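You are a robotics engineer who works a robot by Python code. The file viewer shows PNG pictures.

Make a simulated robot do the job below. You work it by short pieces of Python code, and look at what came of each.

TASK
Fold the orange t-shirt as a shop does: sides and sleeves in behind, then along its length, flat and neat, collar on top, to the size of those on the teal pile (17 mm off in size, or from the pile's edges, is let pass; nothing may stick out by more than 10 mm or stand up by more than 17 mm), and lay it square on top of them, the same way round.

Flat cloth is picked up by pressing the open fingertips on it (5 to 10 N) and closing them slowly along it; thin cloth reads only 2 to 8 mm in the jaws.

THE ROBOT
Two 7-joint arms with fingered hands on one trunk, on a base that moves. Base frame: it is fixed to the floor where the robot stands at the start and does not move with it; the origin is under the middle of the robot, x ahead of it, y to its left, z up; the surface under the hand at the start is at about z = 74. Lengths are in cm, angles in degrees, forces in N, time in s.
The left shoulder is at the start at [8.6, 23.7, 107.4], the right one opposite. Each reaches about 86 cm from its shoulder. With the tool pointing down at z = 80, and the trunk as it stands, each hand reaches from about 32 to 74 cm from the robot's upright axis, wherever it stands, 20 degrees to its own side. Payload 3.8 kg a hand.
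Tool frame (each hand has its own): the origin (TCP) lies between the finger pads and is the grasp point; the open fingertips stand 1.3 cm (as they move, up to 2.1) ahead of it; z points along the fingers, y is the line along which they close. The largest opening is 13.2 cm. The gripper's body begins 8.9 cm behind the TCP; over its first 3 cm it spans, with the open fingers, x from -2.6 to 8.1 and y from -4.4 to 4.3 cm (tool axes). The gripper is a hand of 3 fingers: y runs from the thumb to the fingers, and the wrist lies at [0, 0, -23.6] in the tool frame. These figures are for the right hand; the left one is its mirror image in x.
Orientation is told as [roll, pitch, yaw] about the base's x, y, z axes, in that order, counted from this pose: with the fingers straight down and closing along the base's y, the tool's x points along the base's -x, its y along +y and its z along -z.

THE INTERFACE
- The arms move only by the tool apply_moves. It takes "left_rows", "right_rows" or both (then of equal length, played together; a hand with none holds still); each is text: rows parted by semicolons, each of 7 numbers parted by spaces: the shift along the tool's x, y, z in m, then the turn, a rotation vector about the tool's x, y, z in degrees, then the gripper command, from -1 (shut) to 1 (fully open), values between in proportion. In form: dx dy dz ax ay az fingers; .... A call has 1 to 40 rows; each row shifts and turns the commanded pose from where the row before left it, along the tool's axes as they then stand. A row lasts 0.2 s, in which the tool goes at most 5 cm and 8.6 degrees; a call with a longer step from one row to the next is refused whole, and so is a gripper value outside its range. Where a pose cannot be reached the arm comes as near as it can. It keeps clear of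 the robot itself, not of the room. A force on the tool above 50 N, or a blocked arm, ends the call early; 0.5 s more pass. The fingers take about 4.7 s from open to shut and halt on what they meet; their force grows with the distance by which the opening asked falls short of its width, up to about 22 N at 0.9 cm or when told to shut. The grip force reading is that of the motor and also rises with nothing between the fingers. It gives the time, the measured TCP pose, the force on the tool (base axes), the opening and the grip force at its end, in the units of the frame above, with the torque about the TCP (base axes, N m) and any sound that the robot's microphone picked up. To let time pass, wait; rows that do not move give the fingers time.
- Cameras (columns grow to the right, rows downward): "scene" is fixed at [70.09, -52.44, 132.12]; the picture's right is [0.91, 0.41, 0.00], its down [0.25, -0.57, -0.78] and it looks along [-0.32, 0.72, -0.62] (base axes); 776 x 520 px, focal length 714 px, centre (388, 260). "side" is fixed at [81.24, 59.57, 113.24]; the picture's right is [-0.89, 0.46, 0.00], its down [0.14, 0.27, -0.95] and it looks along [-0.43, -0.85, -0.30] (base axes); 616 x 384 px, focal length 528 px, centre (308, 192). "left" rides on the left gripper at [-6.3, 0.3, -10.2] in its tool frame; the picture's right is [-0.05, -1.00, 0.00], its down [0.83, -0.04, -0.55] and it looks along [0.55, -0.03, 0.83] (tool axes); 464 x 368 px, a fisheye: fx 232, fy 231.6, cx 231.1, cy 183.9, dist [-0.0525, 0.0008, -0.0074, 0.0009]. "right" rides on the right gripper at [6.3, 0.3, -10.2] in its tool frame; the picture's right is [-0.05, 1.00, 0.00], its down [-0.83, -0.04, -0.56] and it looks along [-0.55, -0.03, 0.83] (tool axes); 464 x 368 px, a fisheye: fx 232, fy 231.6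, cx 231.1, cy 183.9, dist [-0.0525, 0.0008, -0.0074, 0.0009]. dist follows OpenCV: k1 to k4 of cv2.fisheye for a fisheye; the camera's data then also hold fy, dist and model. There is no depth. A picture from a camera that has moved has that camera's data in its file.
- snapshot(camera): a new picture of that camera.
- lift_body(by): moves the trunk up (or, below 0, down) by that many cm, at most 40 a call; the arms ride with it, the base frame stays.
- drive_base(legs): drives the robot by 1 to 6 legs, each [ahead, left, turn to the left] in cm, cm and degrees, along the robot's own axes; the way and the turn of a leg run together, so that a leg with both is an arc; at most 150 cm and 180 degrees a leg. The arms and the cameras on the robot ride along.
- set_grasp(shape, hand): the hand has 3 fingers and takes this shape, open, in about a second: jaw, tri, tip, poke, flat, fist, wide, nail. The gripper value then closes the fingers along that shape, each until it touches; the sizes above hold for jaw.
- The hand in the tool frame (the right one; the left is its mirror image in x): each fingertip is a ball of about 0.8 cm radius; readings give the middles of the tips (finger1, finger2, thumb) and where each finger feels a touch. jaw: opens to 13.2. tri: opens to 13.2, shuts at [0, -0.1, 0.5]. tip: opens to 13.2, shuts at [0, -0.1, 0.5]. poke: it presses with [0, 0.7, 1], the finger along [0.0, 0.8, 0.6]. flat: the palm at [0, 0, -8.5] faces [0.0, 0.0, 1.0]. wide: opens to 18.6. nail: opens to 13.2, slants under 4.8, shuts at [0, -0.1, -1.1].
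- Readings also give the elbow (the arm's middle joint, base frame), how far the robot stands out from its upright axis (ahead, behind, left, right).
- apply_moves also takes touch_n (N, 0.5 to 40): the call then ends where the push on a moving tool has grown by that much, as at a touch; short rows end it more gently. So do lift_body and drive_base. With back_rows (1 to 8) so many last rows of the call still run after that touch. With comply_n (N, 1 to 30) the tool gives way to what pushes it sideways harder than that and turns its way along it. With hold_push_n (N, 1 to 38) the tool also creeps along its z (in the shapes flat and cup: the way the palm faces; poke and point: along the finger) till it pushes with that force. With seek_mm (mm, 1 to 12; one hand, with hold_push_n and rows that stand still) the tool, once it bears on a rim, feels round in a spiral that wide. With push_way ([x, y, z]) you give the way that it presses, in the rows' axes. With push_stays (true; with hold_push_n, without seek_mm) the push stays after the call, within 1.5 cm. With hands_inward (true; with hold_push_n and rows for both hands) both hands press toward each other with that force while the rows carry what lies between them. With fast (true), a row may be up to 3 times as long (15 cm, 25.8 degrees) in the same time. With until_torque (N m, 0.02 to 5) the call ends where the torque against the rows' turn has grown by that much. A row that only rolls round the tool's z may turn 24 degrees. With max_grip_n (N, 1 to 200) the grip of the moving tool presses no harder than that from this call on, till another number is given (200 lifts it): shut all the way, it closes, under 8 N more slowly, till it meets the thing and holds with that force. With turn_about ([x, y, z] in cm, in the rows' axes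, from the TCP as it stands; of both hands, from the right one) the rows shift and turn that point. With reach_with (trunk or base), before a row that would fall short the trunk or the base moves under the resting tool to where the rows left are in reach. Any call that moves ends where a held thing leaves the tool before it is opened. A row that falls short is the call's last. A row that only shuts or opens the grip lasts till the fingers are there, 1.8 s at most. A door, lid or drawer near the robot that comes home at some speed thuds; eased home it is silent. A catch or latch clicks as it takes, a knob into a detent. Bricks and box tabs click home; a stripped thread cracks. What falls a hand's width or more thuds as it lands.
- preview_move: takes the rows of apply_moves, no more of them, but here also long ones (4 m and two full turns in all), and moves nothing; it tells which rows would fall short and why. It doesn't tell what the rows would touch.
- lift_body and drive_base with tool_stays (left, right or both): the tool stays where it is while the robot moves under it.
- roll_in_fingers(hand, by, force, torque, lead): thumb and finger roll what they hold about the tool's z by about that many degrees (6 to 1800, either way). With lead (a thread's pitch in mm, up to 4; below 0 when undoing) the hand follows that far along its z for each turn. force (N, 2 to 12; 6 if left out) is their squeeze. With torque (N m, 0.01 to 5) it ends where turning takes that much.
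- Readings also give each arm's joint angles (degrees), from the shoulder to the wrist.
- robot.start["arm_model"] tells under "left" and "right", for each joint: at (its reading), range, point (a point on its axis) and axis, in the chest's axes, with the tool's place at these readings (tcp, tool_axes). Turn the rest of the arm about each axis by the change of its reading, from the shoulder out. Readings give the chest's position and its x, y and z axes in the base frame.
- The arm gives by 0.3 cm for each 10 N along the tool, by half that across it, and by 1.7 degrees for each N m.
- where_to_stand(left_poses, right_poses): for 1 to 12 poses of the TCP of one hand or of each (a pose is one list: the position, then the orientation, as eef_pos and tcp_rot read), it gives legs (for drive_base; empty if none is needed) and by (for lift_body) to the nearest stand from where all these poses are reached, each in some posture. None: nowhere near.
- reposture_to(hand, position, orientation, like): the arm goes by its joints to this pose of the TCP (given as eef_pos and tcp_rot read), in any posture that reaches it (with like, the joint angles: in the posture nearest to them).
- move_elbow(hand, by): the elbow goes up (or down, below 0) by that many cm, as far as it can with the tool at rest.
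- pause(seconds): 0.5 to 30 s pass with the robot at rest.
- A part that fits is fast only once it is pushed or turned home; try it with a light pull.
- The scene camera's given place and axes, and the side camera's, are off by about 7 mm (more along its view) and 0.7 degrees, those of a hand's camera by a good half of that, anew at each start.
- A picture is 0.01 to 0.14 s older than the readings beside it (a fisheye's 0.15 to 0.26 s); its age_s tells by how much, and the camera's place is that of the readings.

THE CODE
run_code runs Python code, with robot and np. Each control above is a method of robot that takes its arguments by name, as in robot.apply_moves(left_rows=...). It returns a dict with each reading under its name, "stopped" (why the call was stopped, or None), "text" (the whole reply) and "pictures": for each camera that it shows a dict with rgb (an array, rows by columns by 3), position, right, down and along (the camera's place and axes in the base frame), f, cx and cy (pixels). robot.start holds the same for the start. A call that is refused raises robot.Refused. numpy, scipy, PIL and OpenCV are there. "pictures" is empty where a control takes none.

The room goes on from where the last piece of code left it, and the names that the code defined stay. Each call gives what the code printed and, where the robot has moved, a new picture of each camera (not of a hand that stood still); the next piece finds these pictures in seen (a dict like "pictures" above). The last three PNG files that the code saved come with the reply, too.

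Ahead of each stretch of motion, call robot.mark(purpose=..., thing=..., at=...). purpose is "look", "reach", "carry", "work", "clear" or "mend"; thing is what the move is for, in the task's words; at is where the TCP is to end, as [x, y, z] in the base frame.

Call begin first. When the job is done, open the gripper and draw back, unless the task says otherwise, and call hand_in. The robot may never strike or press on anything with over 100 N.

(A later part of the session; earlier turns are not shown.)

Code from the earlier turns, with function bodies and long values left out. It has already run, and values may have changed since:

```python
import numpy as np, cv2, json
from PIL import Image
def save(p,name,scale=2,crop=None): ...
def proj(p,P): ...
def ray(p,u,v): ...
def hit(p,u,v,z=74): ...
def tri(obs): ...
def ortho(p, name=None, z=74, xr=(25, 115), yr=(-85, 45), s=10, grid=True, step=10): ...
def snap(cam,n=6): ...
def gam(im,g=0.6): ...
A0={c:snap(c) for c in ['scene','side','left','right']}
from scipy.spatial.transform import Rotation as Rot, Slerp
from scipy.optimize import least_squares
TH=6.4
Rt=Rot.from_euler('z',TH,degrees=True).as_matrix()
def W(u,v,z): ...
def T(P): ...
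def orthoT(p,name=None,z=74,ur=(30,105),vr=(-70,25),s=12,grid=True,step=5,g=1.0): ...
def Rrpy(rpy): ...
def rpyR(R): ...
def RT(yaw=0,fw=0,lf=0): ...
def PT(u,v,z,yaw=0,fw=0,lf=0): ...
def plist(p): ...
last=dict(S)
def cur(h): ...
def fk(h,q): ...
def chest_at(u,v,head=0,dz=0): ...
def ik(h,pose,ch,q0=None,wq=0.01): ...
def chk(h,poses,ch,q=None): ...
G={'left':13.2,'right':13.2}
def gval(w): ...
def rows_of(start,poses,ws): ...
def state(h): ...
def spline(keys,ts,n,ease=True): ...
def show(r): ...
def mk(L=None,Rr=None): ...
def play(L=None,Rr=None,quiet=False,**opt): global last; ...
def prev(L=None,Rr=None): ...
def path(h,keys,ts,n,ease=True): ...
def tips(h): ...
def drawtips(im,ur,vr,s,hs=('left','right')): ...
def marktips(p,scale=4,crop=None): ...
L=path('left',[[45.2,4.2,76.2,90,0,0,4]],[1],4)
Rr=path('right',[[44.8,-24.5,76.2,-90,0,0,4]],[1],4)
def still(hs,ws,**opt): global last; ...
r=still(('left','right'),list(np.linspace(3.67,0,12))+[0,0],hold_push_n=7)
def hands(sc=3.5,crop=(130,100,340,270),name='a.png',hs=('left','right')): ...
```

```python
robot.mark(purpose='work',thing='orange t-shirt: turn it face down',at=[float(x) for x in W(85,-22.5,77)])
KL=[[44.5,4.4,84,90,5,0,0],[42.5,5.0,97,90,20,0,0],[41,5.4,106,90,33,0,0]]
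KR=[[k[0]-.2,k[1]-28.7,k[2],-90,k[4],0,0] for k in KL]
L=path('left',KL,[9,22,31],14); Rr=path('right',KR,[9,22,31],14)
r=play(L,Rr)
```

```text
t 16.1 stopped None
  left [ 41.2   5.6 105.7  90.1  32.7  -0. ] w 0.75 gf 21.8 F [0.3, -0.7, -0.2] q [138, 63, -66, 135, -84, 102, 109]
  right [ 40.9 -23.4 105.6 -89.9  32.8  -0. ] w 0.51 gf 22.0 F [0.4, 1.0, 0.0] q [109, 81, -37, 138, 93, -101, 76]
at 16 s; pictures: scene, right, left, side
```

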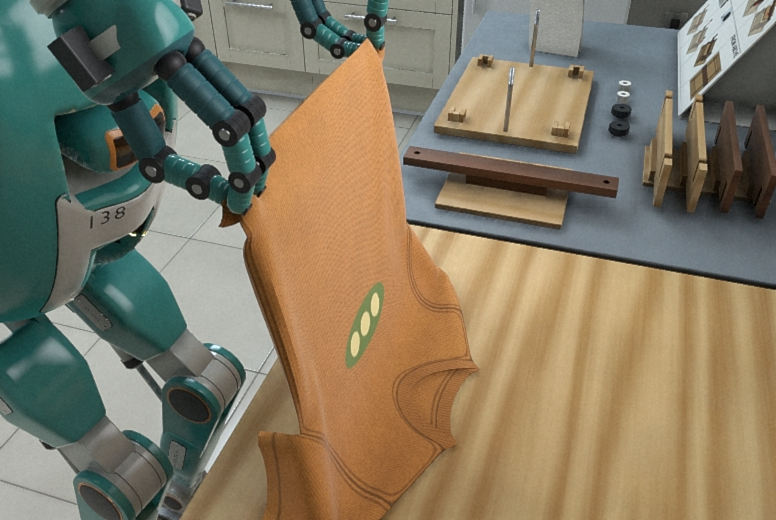

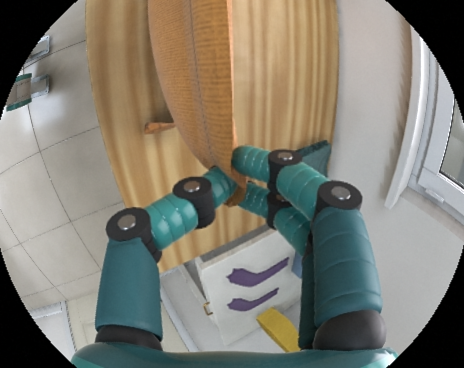

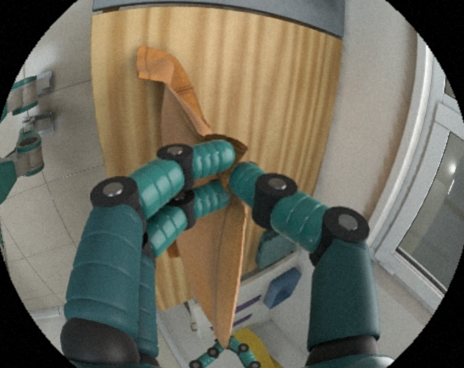

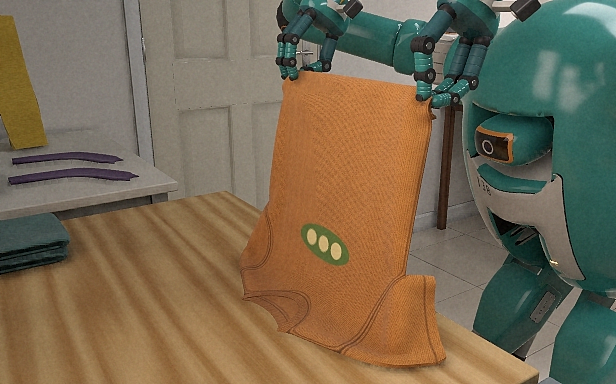

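```python
KL=[[39.5,5.9,113,90,44,0,0],[39,6.2,118.5,90,52,0,0]]
KR=[[k[0]-.3,k[1]-28.8,k[2],-90,k[4],0,0] for k in KL]
L=path('left',KL,[7,13],8); Rr=path('right',KR,[7,13],8)
r=play(L,Rr)
```

```text
t 18.8 stopped None
  left [ 38.9   6.1 118.5  90.3  52.2   0.3] w 0.75 gf 21.9 F [0.2, -0.4, -0.7] q [157, 63, -64, 134, -82, 110, 108]
  right [ 38.8 -22.6 118.5 -90.   51.8   0.2] w 0.48 gf 22.2 F [0.4, 1.2, 0.2] q [130, 84, -37, 137, 95, -103, 78]
at 19 s; pictures: scene, right, left, side
```

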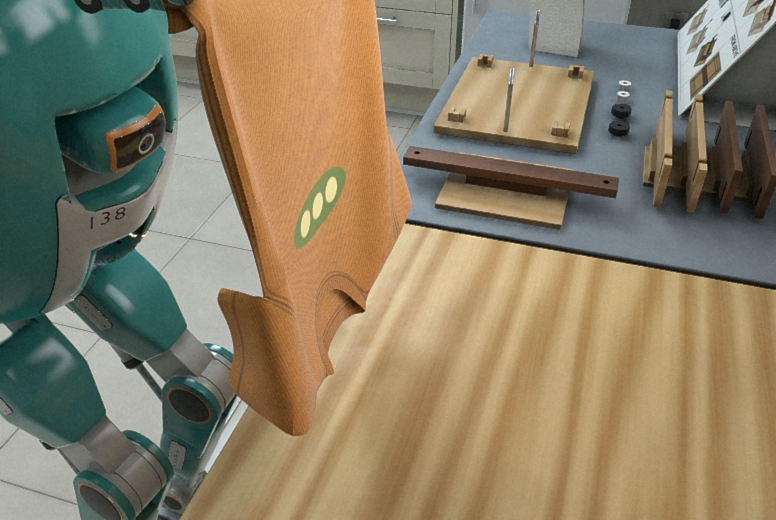

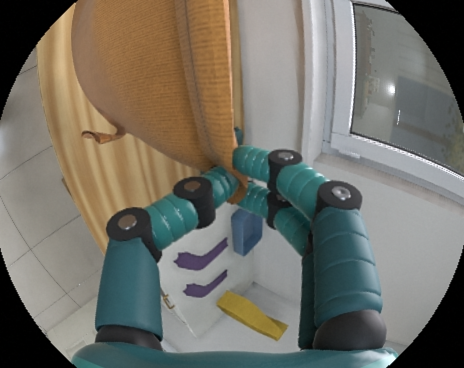

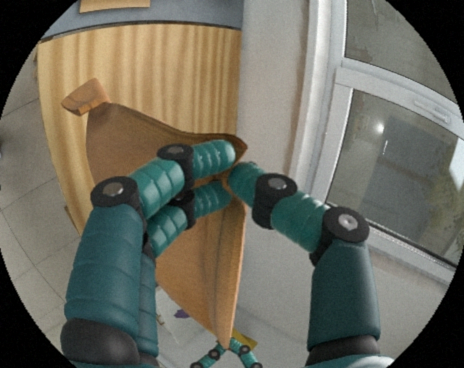

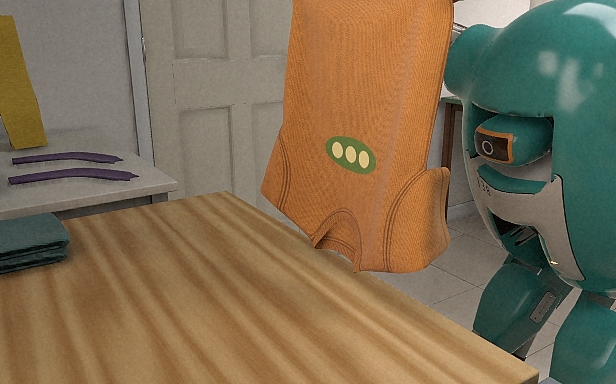

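```python
tl=np.array([[42.74,5.51,77.59],[42.67,2.98,77.67],[48.31,4.30,77.80]]); tr=np.array([[48.26,-23.12,77.58],[48.23,-25.54,77.55],[42.54,-24.27,77.77]])
def dots(p):
    im=p['rgb'].astype(int); g=(im[...,1]>im[...,0]+8)&(im[...,1]>im[...,2]+25)
    n,lab,st,c=cv2.connectedComponentsWithStats(g.astype(np.uint8)); k=1+np.argmax(st[1:,4])
    cnt=cv2.convexHull(np.argwhere(lab==k)[:,::-1].astype(np.int32)); m=np.zeros(g.shape,np.uint8); cv2.fillConvexPoly(m,cnt,1)
    y=(m>0)&(im[...,0]>np.median(im[...,0][lab==k])+50)
    n,lab,st,c=cv2.connectedComponentsWithStats(y.astype(np.uint8)); return c[1+np.argsort(-st[1:,4])[:3]]
ds={c:dots(A0[c]) for c in ('scene','side')}
for c in ds:
    o=np.argsort([-T(hit(A0[c],*d))[1] for d in ds[c]]); ds[c]=ds[c][o]; print(c,ds[c],[np.round(T(hit(A0[c],*d,74.4)),1) for d in ds[c]])
OB={'scene':[(tl[0],(383.9,267.5)),(tl[1],(377.5,280.2)),(tl[2],(425,283.7)),(tr[2],(290.2,468.8)),(tr[0],(349,473.2)),(tr[1],(340,495)),
   ((41.8,6.4,74.3),(380.5,285.5)),((41.6,-26.8,74.3),(269,509))]+[((70.5,-10.1+3.1*k,74.4),d) for k,d in zip((1,0,-1),ds['scene'])],
 'side':[(tr[2],(283.7,237.9)),(tr[0],(259.1,247.9)),(tl[2],(366.1,317.5)),(tl[1],(391.5,301.5)),(tl[0],(403.5,309.1)),
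   ((41.8,6.4,74.3),(410.8,331.8)),((41.6,-26.8,74.3),(283,249.5))]+[((70.5,-10.1+3.1*k,74.4),d) for k,d in zip((1,0,-1),ds['side'])]}
def adj(p,x):
    q=dict(p); Rm=Rot.from_rotvec(np.radians(x[3:])).as_matrix(); q['position']=np.asarray(p['position'])+x[:3]
    for k in ('right','down','along'): q[k]=Rm@np.asarray(p[k])
    return q
CAL={}
for c in OB:
    f=lambda x: np.r_[np.concatenate([(proj(adj(A0[c],x),Rt@np.array(P))-np.array(uv))/2.5 for P,uv in OB[c]]),x[:3]/.6,x[3:]/.5]
    s=least_squares(f,np.zeros(6)); CAL[c]=s.x; print(c,np.round(s.x,2),np.round(f(s.x)[:-6]*2.5,1))
def cs(cam,n=4):
    p=snap(cam,n); return adj(p,CAL[cam]) if cam in CAL else p
sc,sd=cs('scene'),cs('side')
for a,b in (((365,312),(355,271)),((333,374),(314,247))):
    X,e=tri([(sc,*a),(sd,*b)]); print(T(X),e)
```

```text
scene [[602.71208226 418.53470437]
 [600.23640662 442.28841608]
 [597.73245614 467.67982456]] [array([70.4, -8.4, 74.4]), array([ 70.4, -11.5,  74.4]), array([ 70.4, -14.6,  74.4])]
side [[171.11111111 351.31111111]
 [162.96202532 339.5       ]
 [155.26896552 328.66896552]] [array([70.3, -6.5, 74.4]), array([70.3, -9.6, 74.4]), array([ 70.3, -12.7,  74.4])]
scene [-0.59  0.41  1.01  0.01  0.01 -0.38] [ 0.8  3.8  0.3  3.2  1.   1.  -4.7 -3.3 -0.4 -0.9 -0.9 -0.4 -0.7  0.3
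 -0.6 -1.1  1.5 -0.5  1.9 -0.9  2.1 -1.3]
side [ 0.46  0.18  0.26 -0.16  0.12 -0.24] [ 3.4 -1.   2.9 -0.8 -1.3 -1.3 -1.  -0.6 -0.5  0.3  0.7  0.1  1.4 -0.6
 -1.4  0.9 -1.5  1.  -1.5  1. ]
[43.39781825 -4.05716873 79.45292314] [array([-0.5, -0.6]), array([-0.4,  0.4])]
[ 43.55220823 -14.16678465  79.75177373] [array([0.6, 0.6]), array([ 0.5, -0.3])]
at 21 s; pictures: none, as the robot has not moved
```

```python
KL=[[37,6.6,114,90,44,0,0],[39.5,6.8,112.2,90,39,0,0],[46,6.9,110,90,32,0,0]]
KR=[[k[0]-.2,k[1]-28.8,k[2],-90,k[4],0,0] for k in KL]
L=path('left',KL,[5,8.5,15],12); Rr=path('right',KR,[5,8.5,15],12)
p=robot.preview_move(**mk(L,Rr)); print(p['text'][:200])
if 'every row is in reach' in p['text']: r=play(L,Rr)
```

```text
every row is in reach
left fingertips at the last pose, as now bent (base frame): [[44.4, 13.1, 109.4], [44.7, 10.7, 109.4], [45.6, 12.0, 110.3]]
right fingertips at the last pose, as now bent (base f
t 26.2 stopped None
  left [ 46.1   6.9 110.   90.   32.1  -0.3] w 0.72 gf 22.0 F [-0.4, -0.6, 0.0] q [140, 68, -67, 124, -84, 100, 94]
  right [ 45.9 -22.  110.  -90.2  32.2  -0.2] w 0.48 gf 21.6 F [0.1, 1.1, 0.0] q [120, 75, -47, 123, 92, -102, 70]
at 26 s; pictures: scene, right, left, side
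```

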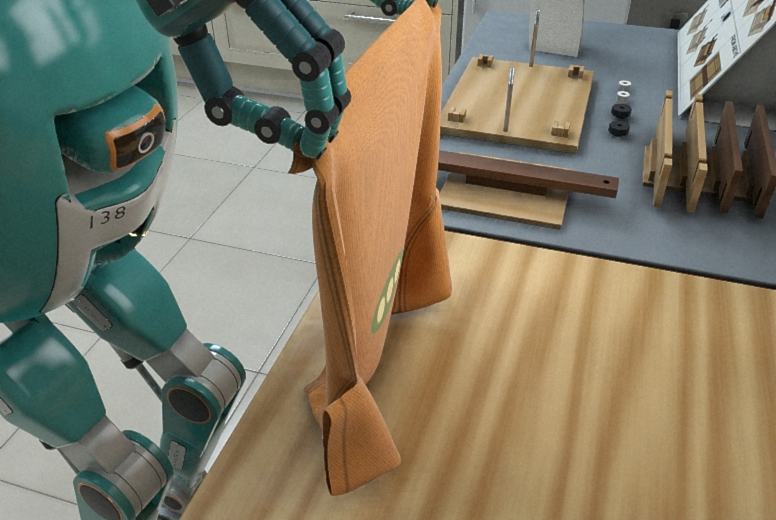

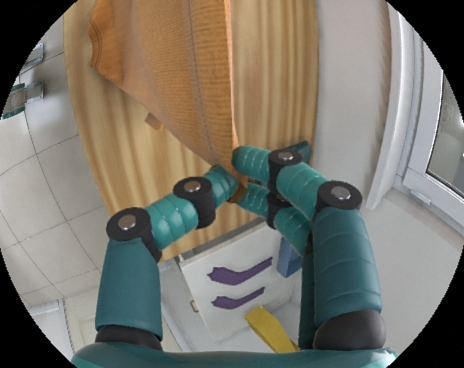

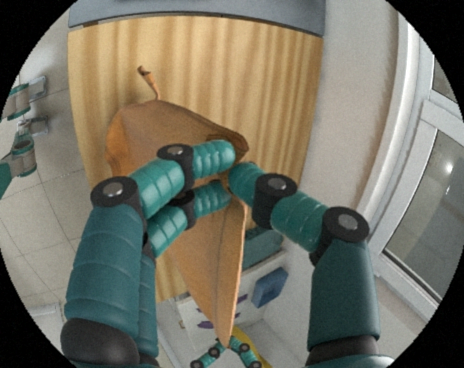

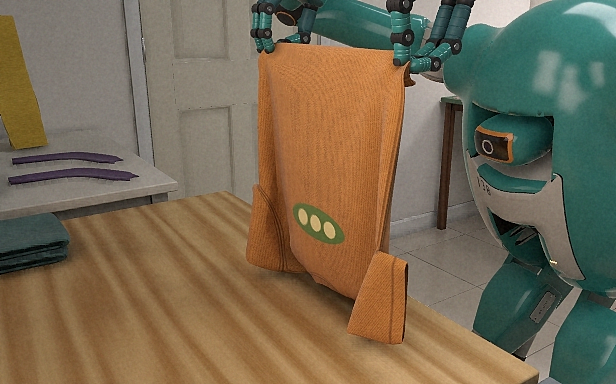

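```python
sc,sd=cs('scene'),cs('side')
save(sc,'a.png',3,(270,130,480,510)); save(sd,'b.png',3.6,(220,30,440,360))
for a,b in (((332,495),(247,262)),((452,296),(403,343)),((400,460),(279,271)),((383,292),(316,222))):
    X,e=tri([(sc,*a),(sd,*b)]); print(np.round(T(X),1),e)
print(T(hit(sc,305,390,74.5)),T(hit(cs('right'),92,68,74.5)),T(hit(cs('right'),90,28,74.5)))
```

```text
[ 48.6 -25.   75. ] [array([13.9, 11.9]), array([ 8.5, -4.6])]
[48.8  9.  74.9] [array([-13.8, -15.5]), array([-17.7,  11.8])]
[ 50.1 -17.6  74.9] [array([-13.8, -12.7]), array([-10.1,   5.1])]
[47.1 -8.4 86.7] [array([1.3, 1.4]), array([ 1.1, -0.8])]
[ 39.44989646 -12.69821953  74.5       ] [ 39.48342947 -14.11032049  74.5       ] [39.77997718 -5.85199409 74.5       ]
at 30 s; pictures: a.png, b.png
```

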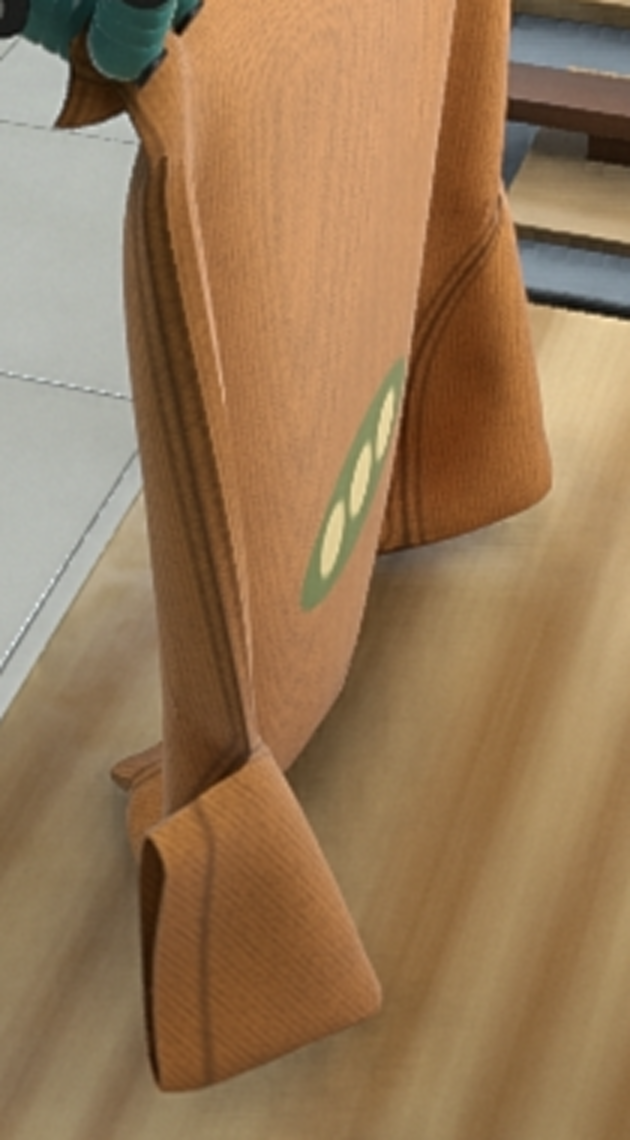

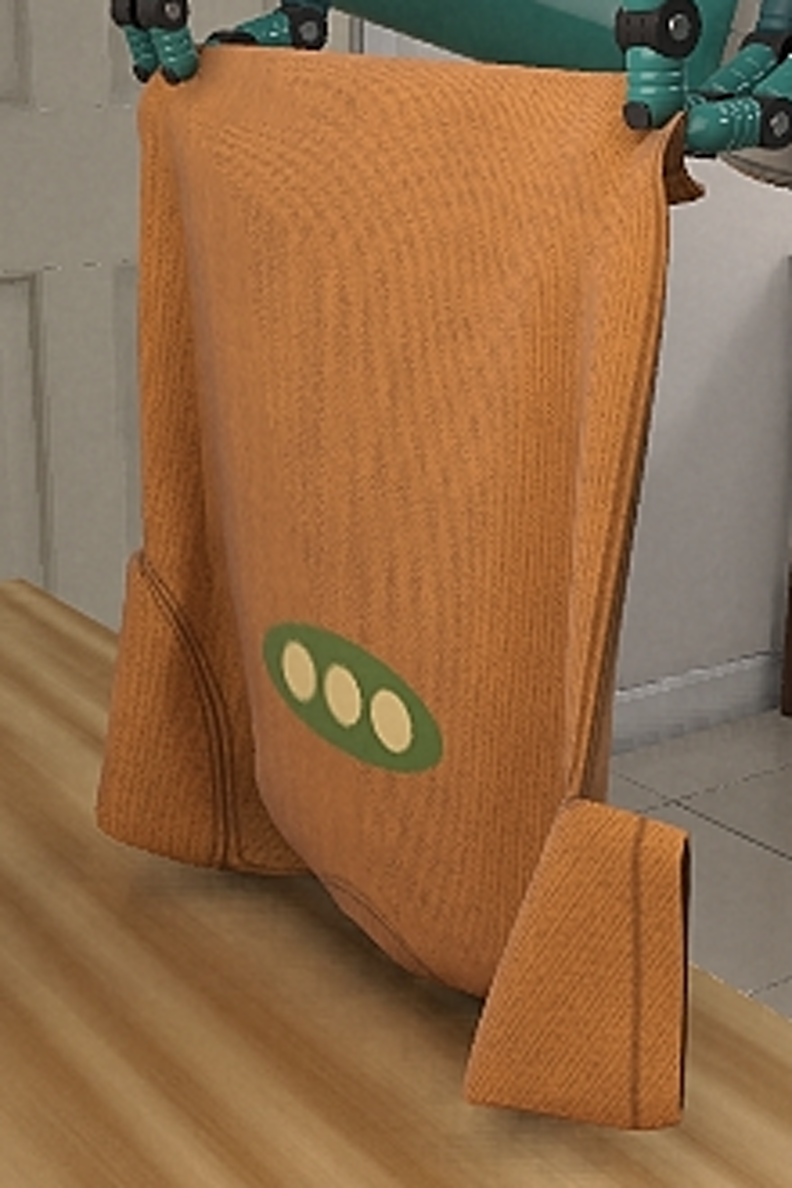

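```python
KL=[[52,6.9,107.5,90,27,0,0],[58,6.9,103.5,90,22,0,0]]
KR=[[k[0]-.2,k[1]-28.8,k[2],-90,k[4],0,0] for k in KL]
L=path('left',KL,[6.5,13.5],8); Rr=path('right',KR,[6.5,13.5],8)
r=play(L,Rr)
```

```text
t 31.7 stopped None
  left [ 57.9   6.9 103.5  89.9  21.9   0.4] w 0.72 gf 22.1 F [0.1, -0.6, -0.1] q [129, 63, -74, 101, -90, 93, 73]
  right [ 57.8 -21.8 103.5 -89.9  22.1   0. ] w 0.45 gf 22.3 F [0.0, 0.9, 0.0] q [116, 62, -56, 95, 83, -97, 52]
at 32 s; pictures: scene, right, left, side
```

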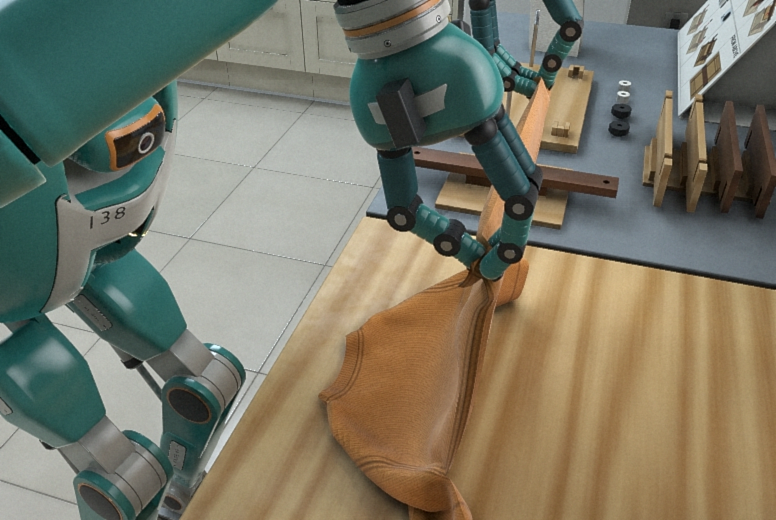

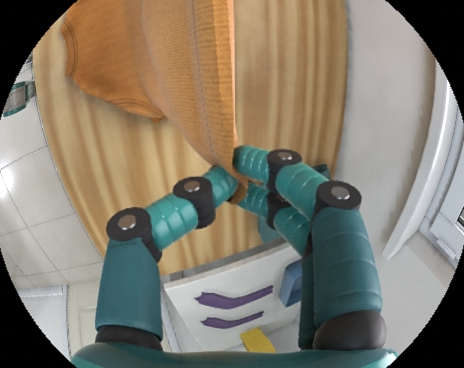

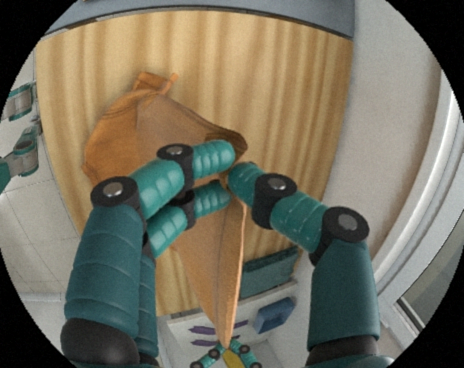

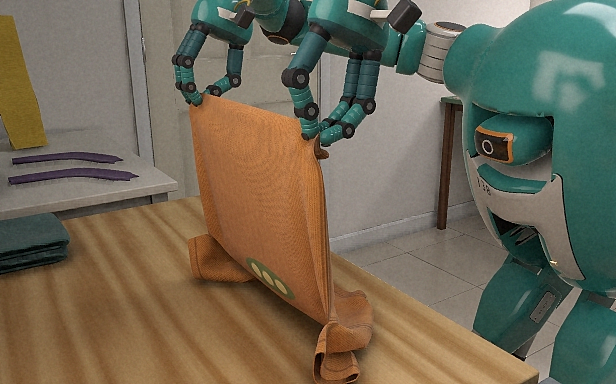

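```python
sc,sd=cs('scene'),cs('side')
save(sc,'a.png',4,(300,230,560,520)); save(sd,'b.png',5.5,(170,200,400,384))
save(snap('left',4),'c.png',6,(70,50,260,200))
print(T(hit(sc,320,396,74.5)),T(hit(sc,347,335,74.5)))
```

```text
[ 41.30090269 -13.00514921  74.5       ] [40.91481488 -3.41513268 74.5       ]
at 32 s; pictures: a.png, b.png, c.png
```

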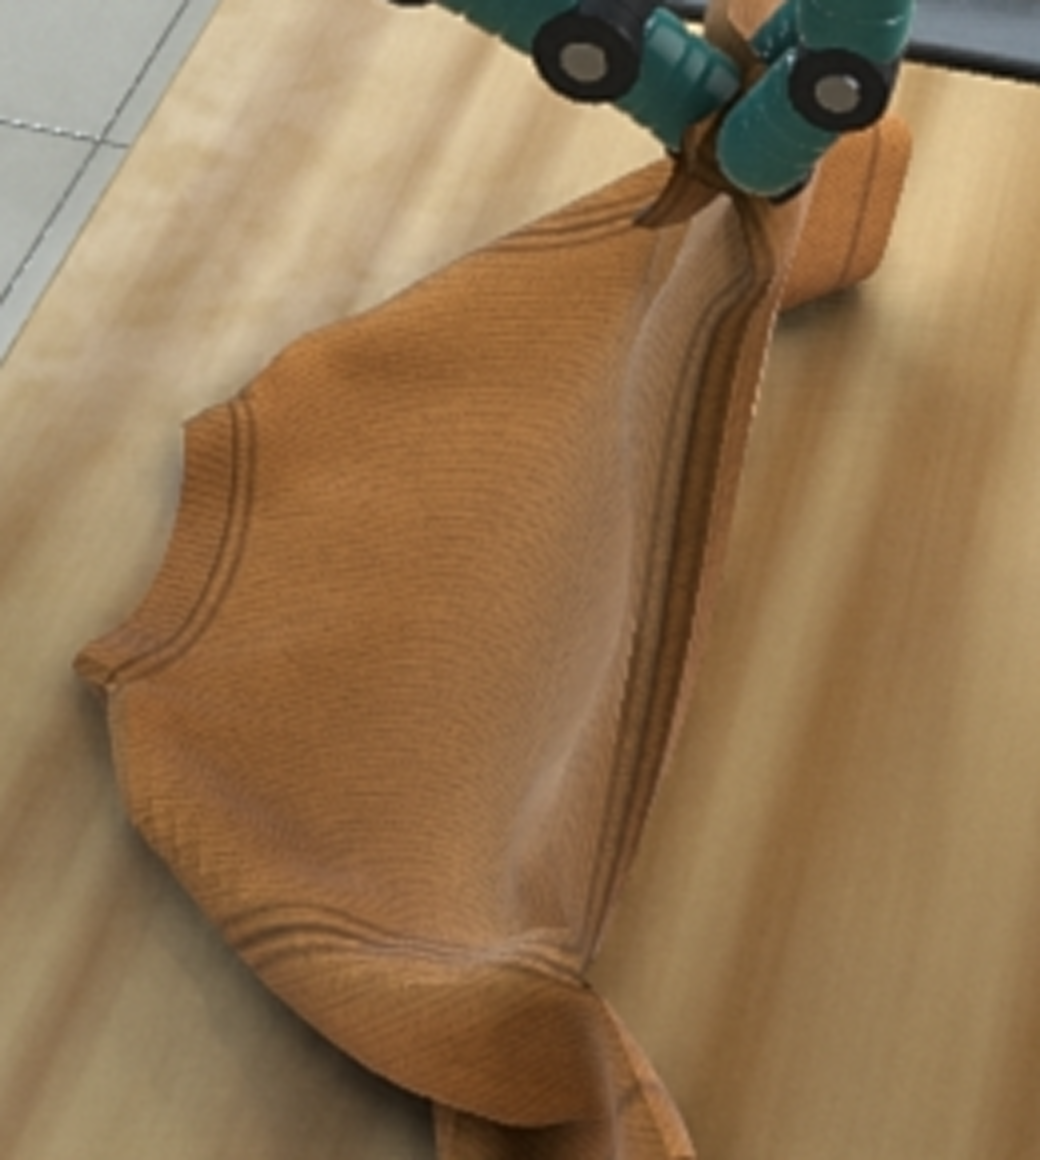

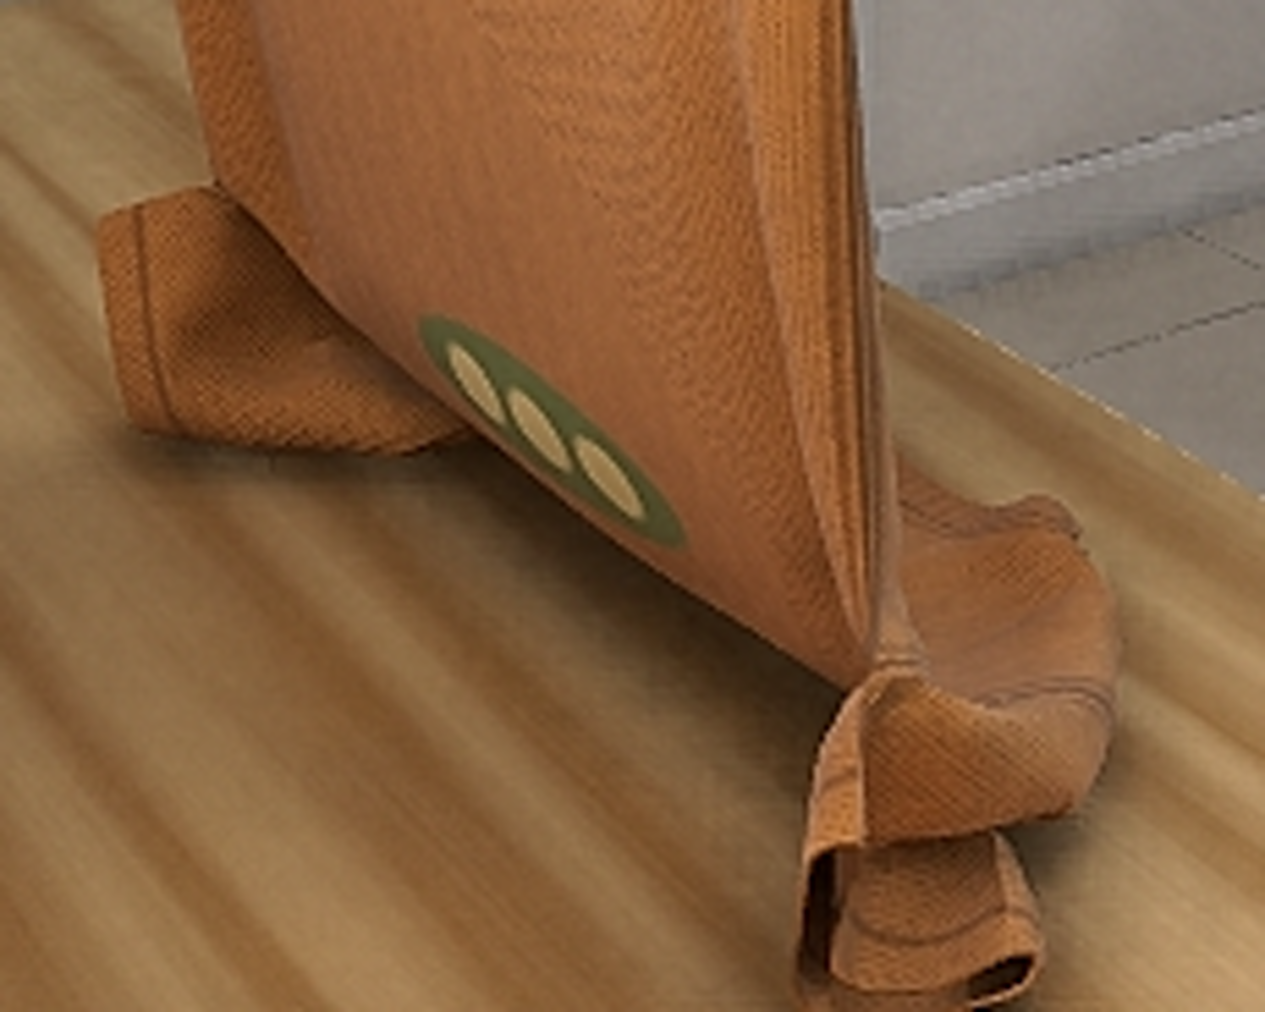

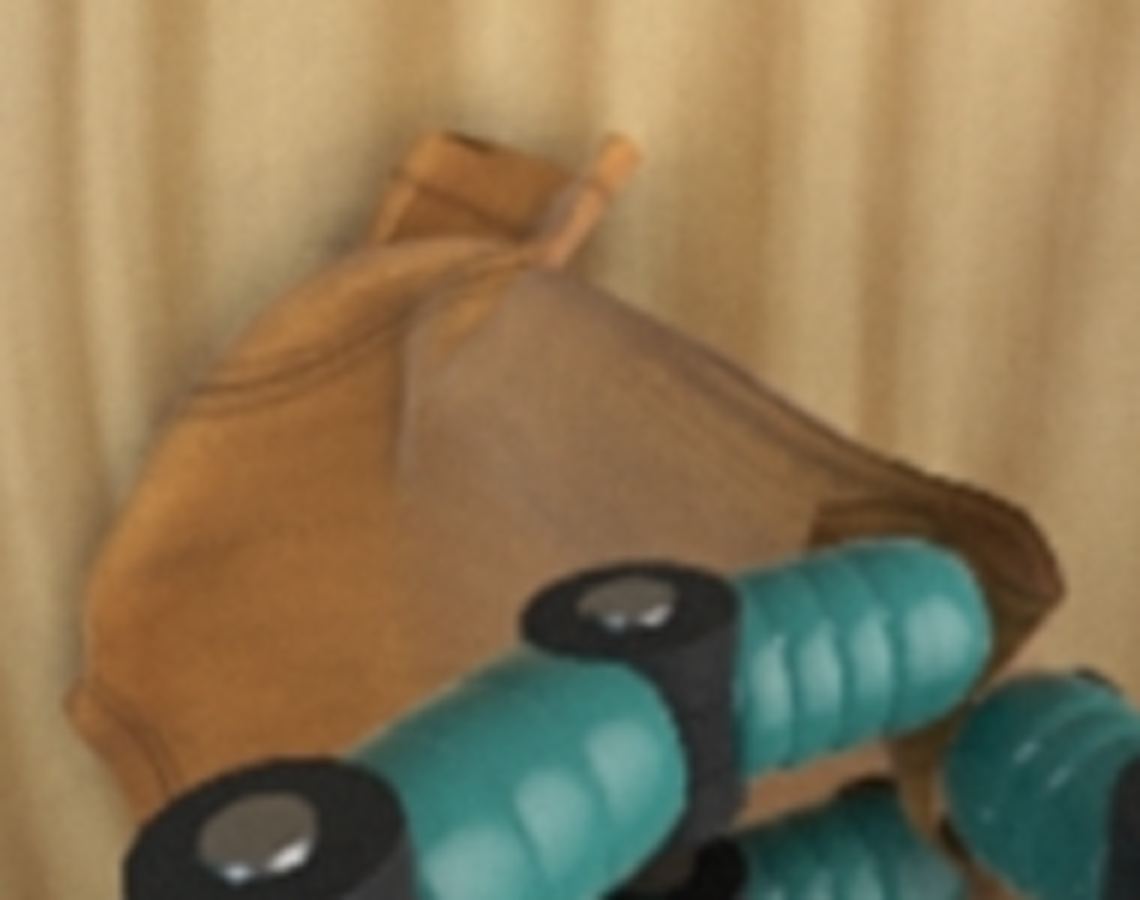

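```python
def hity(p,u,v,y):
    d=ray(p,u,v); o=np.asarray(p['position']); return o+d*(y-o[1])/d[1]
for uv in ((180,30),(177,130),(172,175),(160,215),(145,238),(110,258),(70,305)):
    print('trunk scene',uv,np.round(hity(sc,*uv,0),1),np.round(hity(sc,*uv,5),1))
for uv in ((150,262),(185,315),(205,340),(245,375)):
    print('leg scene',uv,np.round(hity(sc,*uv,10),1))
for uv in ((462,110),(463,160),(478,205),(500,232),(545,262),(578,280)):
    print('trunk side',uv,np.round(hity(sd,*uv,0),1),np.round(hity(sd,*uv,-5),1))
print(robot.where_to_stand(left_poses=[plist(PT(88,6.9,76,90))],right_poses=[plist(PT(88,-21.9,76,-90))]))
print(robot.where_to_stand(left_poses=[plist(PT(95,-46,80,90))],right_poses=[plist(PT(95,-59,80,-90))]))
```

```text
trunk scene (180, 30) [ 25.7   0.  108.8] [ 21.5   5.  106.5]
trunk scene (177, 130) [23.   0.  97.9] [18.5  5.  94.6]
trunk scene (172, 175) [21.  0. 92.] [16.3  5.  88.1]
trunk scene (160, 215) [17.9  0.  85.9] [12.9  5.  81.3]
trunk scene (145, 238) [14.6  0.  81.6] [ 9.4  5.  76.6]
trunk scene (110, 258) [ 7.7  0.  76.3] [ 1.8  5.  70.9]
trunk scene (70, 305) [-3.2  0.  64.3] [-10.2   5.   57.7]
leg scene (150, 262) [ 3.8 10.  67.2]
leg scene (185, 315) [ 8.2 10.  58.1]
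leg scene (205, 340) [11.1 10.  53.8]
leg scene (245, 375) [17.7 10.  48.7]
trunk side (462, 110) [ 24.8   0.  101.5] [ 20.   -5.  100.5]
trunk side (463, 160) [23.7  0.  93.7] [18.8 -5.  92. ]
trunk side (478, 205) [19.5  0.  85.7] [14.3 -5.  83.3]
trunk side (500, 232) [13.7  0.  79.9] [ 8.  -5.  77.1]
trunk side (545, 262) [ 0.9  0.  71.5] [-5.8 -5.  68. ]
trunk side (578, 280) [-9.8  0.  65.3] [-17.5  -5.   61.3]
{'stopped': None, 'text': 'legs: [[37.5, -15.0, 0.0], [0.0, 0.0, 15.0]]\nby: 0.0', 'legs': [[37.5, -15.0, 0.0], [0.0, 0.0, 15.0]], 'by': 0.0, 'pictures': {}}
{'stopped': None, 'text': 'legs: None\nby: None', 'legs': None, 'by': None, 'pictures': {}}
at 32 s; pictures: scene, side
```

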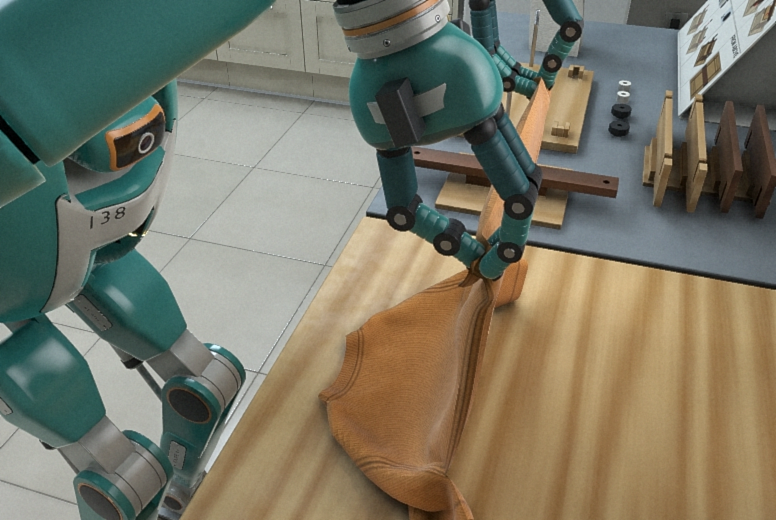

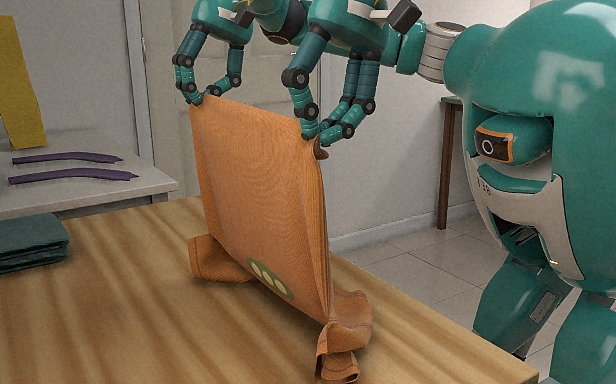

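```python
KL=[[66,6.9,101.5,90,20,0,0]]
KR=[[k[0]-.2,k[1]-28.8,k[2],-90,k[4],0,0] for k in KL]
L=path('left',KL,[1],6); Rr=path('right',KR,[1],6)
r=play(L,Rr)
sc,sd=cs('scene'),cs('side')
save(sd,'b.png',5,(130,200,400,384))
print(T(hit(sc,320,396,74.5)))
```

```text
t 34.0 stopped None
  left [ 6.600e+01  6.800e+00  1.015e+02  8.990e+01  1.970e+01 -1.000e-01] w 0.72 gf 22.0 F [0.4, -0.5, 0.0] q [126, 55, -75, 80, -93, 90, 59]
  right [ 65.8 -21.9 101.5 -89.9  20.    0. ] w 0.45 gf 22.1 F [0.2, 0.9, 0.1] q [117, 51, -59, 71, 79, -94, 39]
[ 41.30090269 -13.00514921  74.5       ]
at 34 s; pictures: scene, right, left, side, b.png
```

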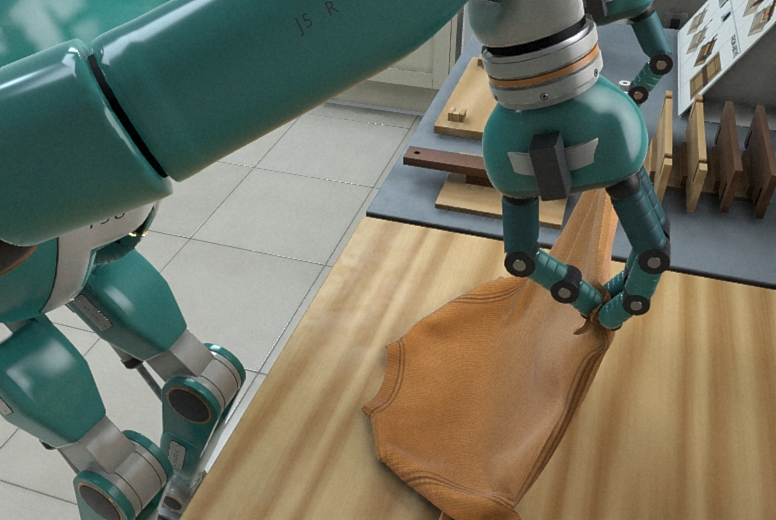

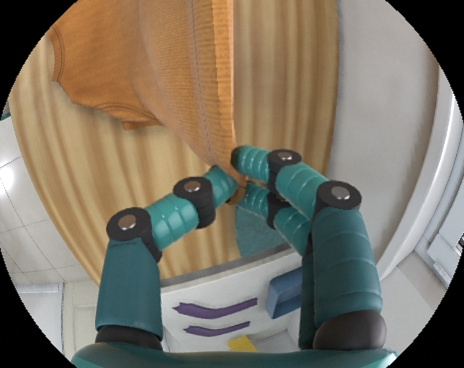

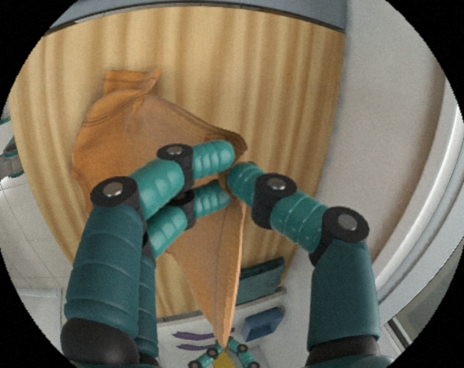

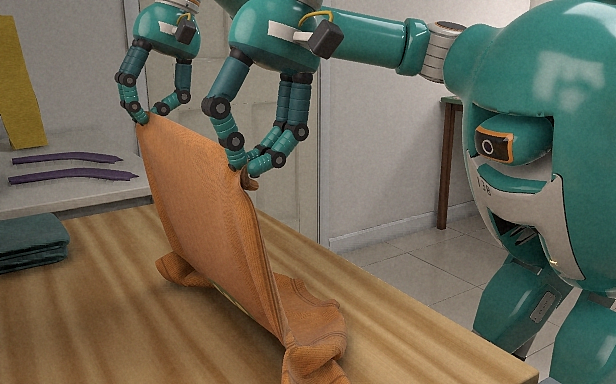

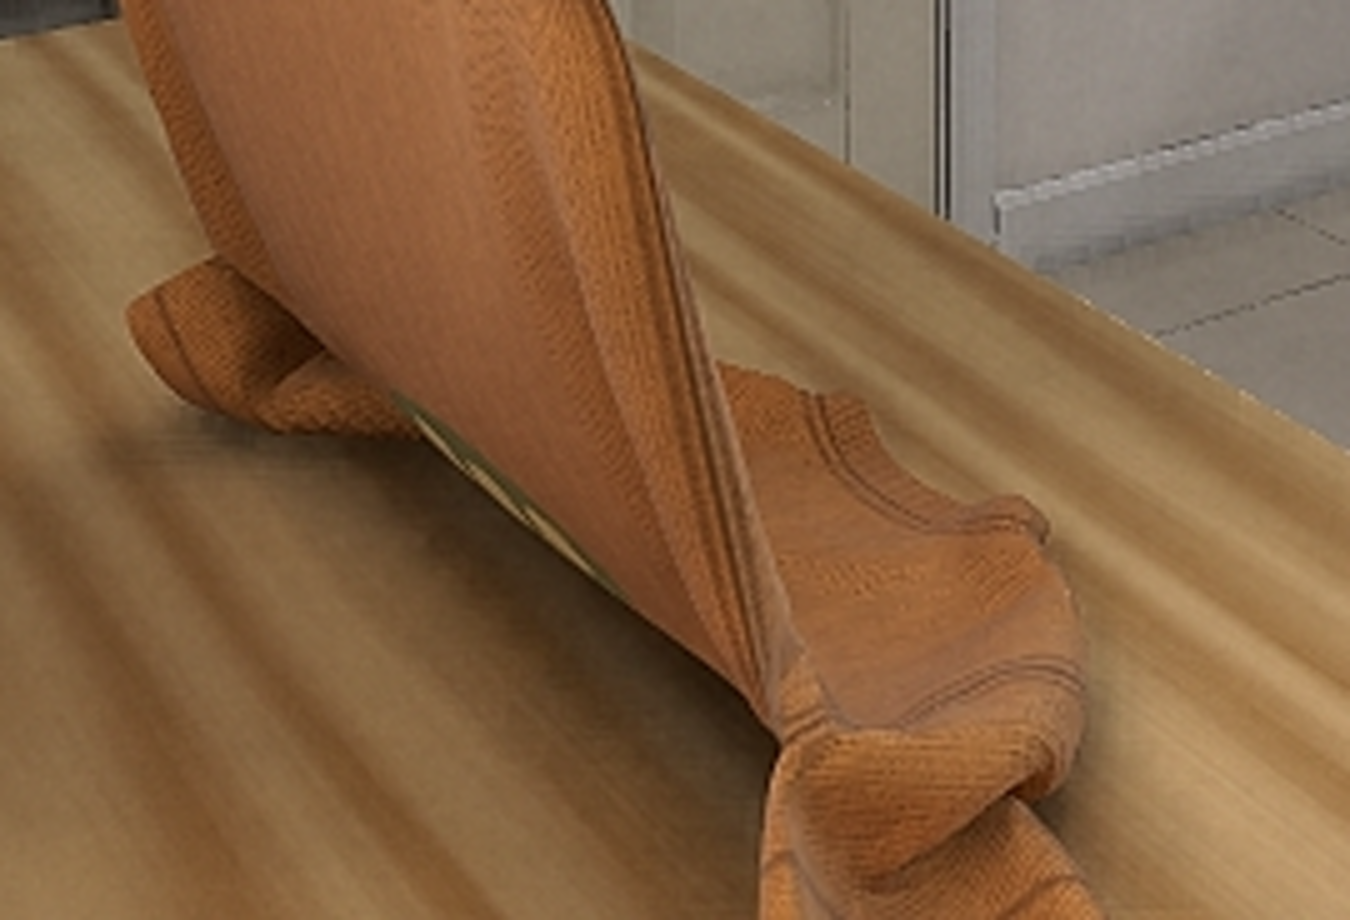

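```python
np.set_printoptions(suppress=True,precision=2,linewidth=160)
p=A0['right']
for uv in ((321,61),(322,67),(339,61),(156,84),(157,91)): print('foot',uv,T(hit(p,*uv,0)))
print('collar',T(hit(sc,362,409,74.5)),T(hit(sc,387,346,74.5)))
save(gam(A0['right']['rgb']),'a.png',5,(60,0,464,140))
save(gam(A0['left']['rgb']),'b.png',5,(150,170,420,330))
def segd(a,b,c,d):
    s=np.linspace(0,1,15)[:,None]; A=a+s*(b-a); B=c+s*(d-c)
    return np.min(np.linalg.norm(A[:,None]-B[None],axis=2))
def both(KL,KR,ch,verbose=True):
    ql=qr=None; out=[]
    for kl,kr in zip(KL,KR):
        pl,pr=PT(*kl[:6]),PT(*kr[:6])
        ql,el,rl,Pl=ik('left',pl,ch,ql); qr,er,rr,Pr=ik('right',pr,ch,qr)
        sl=[(Pl[1],Pl[3]),(Pl[3],Pl[5]),(Pl[5],pl[0])]; sr=[(Pr[1],Pr[3]),(Pr[3],Pr[5]),(Pr[5],pr[0])]
        d=min(segd(*a,*b) for a in sl for b in sr); out.append((el,er,d))
        if verbose: print('  L',np.round(ql).astype(int),'%.1f'%el,'R',np.round(qr).astype(int),'%.1f'%er,'gap %.0f'%d)
    return np.array(out)
v0=-7.5
far=[[89,v0+14,75.5,0,0,0],[89,v0+9,82,0,0,15],[89,v0+2,77,0,0,35]]
near=[[61,v0+21,75.5,0,0,0],[61,v0+9,87,0,0,15],[61,v0-3.5,77,0,0,35]]
for b in ((20,v0,0),(20,v0,-15),(20,v0+8,0),(20,v0+8,-15),(22,v0+4,-10)):
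    print(b,'left far'); both(far,near,chest_at(*b))
for b in ((20,v0,0),(20,v0,15)):
    print(b,'right far'); both(near,far,chest_at(*b))
```

```text
foot (321, 61) [37.23 15.71  0.  ]
foot (322, 67) [40.22 15.94  0.  ]
foot (339, 61) [37.04 25.34  0.  ]
foot (156, 84) [ 37.4  -61.03   0.  ]
foot (157, 91) [ 40.89 -61.38   0.  ]
collar [ 46.16 -13.36  74.5 ] [45.92 -3.75 74.5 ]
(20, -7.5, 0) left far
  L [ 104   26  -60   28 -107   86  -67] 0.0 R [105  -2 -68  64  70 -92  -4] 0.0 gap 3
  L [ 116   11  -71   11 -108   92  -66] 0.9 R [ 97  27 -52 107  77 -97   4] 0.0 gap 8
  L [ 114   -1  -86   11 -111   93  -54] 5.2 R [ 62  52 -41 122  76 -71 -21] 0.0 gap 18
(20, -7.5, -15) left far
  L [  86   56  -52   64 -104   89  -50] 0.0 R [124 -21 -88  39  98 -77 -20] 0.2 gap 9
  L [ 100   45  -60   57 -111  104  -44] 0.0 R [122  19 -78  92  97 -72  -7] 0.0 gap 17
  L [ 109   12  -77   11 -118   99  -54] 1.2 R [ 96  46 -78 108  91 -50 -27] 0.0 gap 18
(20, 0.5, 0) left far
  L [ 110   12  -65   11 -102   82  -68] 0.6 R [ 98  12 -67  86  69 -96   0] 0.0 gap 4
  L [119   5 -79  11 -99  90 -59] 2.7 R [ 91  40 -47 117  81 -98   1] 0.0 gap 11
  L [ 116   -7  -89   11 -107   92  -50] 7.8 R [ 51  62 -29 123  84 -72 -34] 0.0 gap 20
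(20, 0.5, -15) left far
  L [  92   46  -55   58 -106   90  -46] 0.0 R [106  -5 -70  67  71 -92 -12] 0.0 gap 11
  L [ 107   32  -63   41 -112  102  -45] 0.0 R [ 99  23 -53 102  80 -97 -10] 0.0 gap 17
  L [ 111    7  -82   11 -113   98  -49] 3.9 R [ 69  44 -42 109  83 -78 -39] 0.0 gap 20
(22, -3.5, -10) left far
  L [  92   45  -55   62 -107   90  -47] 0.0 R [105  -6 -70  68  70 -93  -6] 0.0 gap 10
  L [ 106   33  -63   49 -112  103  -44] 0.0 R [ 99  22 -53 106  78 -97  -1] 0.0 gap 17
  L [ 111    4  -81   11 -115   99  -50] 2.8 R [ 66  47 -43 118  78 -75 -29] 0.0 gap 20
(20, -7.5, 0) right far
  L [  70   67  -48  125 -106   94  -20] 0.0 R [115  -3 -80  11  91 -74 -52] 5.8 gap 21
  L [105  44 -64 115 -90 113   4] 0.0 R [118   6 -78  11 105 -76 -62] 2.2 gap 12
  L [112   8 -86  74 -95 113   1] 0.0 R [106  16 -68  11 116 -72 -82] 0.1 gap 5
(20, -7.5, 15) right far
  L [  83   47  -57  111 -109   98  -28] 0.0 R [111  11 -70  11  83 -80 -52] 1.7 gap 21
  L [111  26 -66 100 -96 113  -9] 0.0 R [114  18 -60   4  89 -84 -66] 1.8 gap 10
  L [ 115  -13  -84   53 -104  113  -16] 0.0 R [102  29 -44   4  97 -81 -87] 3.6 gap 6
at 34 s; pictures: b.png
```

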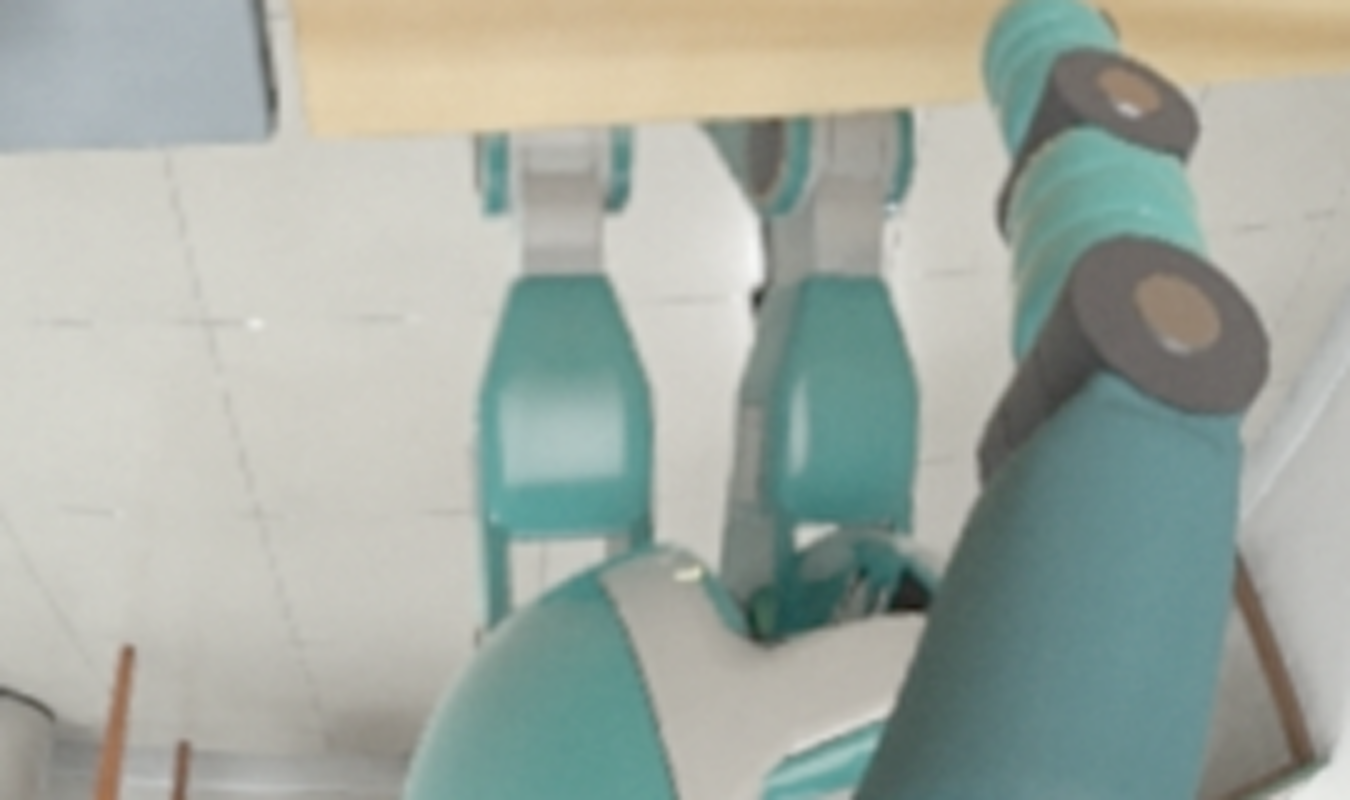

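```python
def base():
    x,y,h=last['robot x, y, heading']; t=T([x,y,0]); return np.array([t[0],t[1],h-TH])
def leg_to(u,v,head):
    b=base(); d=np.array([u-b[0],v-b[1]]); turn=head-b[2]; a=np.radians(b[2]+turn/2)
    k=1/np.sinc(np.radians(turn)/2/np.pi)
    return [float(k*(d[0]*np.cos(a)+d[1]*np.sin(a))),float(k*(-d[0]*np.sin(a)+d[1]*np.cos(a))),float(turn)]
def drive(u,v,head,**opt):
    global last
    lg=leg_to(u,v,head); print('leg',np.round(lg,1))
    r=robot.drive_base(legs=[lg],**opt); last=r; show(r); print('  base',base(),'chest',T(r['chest position'])); return r
r=drive(20,-7.5,0,tool_stays='both')
```

```text
leg [20.4 -6.4  6.4]
t 42.4 stopped stopped in leg 1: the robot was blocked (the scanner: something stands in the base's way); the commanded pose is now the measured one
  left [ 66.1   6.8 101.4  89.9  19.8  -0. ] w 0.72 gf 22.1 F [0.3, -0.3, 0.2] q [127, 71, -70, 120, -85, 92, 79]
  right [ 65.8 -22.  101.5 -90.   19.8   0.1] w 0.45 gf 22.2 F [0.2, 0.7, -0.1] q [114, 68, -53, 120, 91, -102, 77]
   > stops so far: 1
   > stopped in leg 1: the robot was blocked (the scanner: something stands in the base's way); the commanded pose is now the measured one
  base [17.86 -6.57 -0.7 ] chest [ 21.72  -6.75 107.44]
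at 42 s; pictures: scene, side
```

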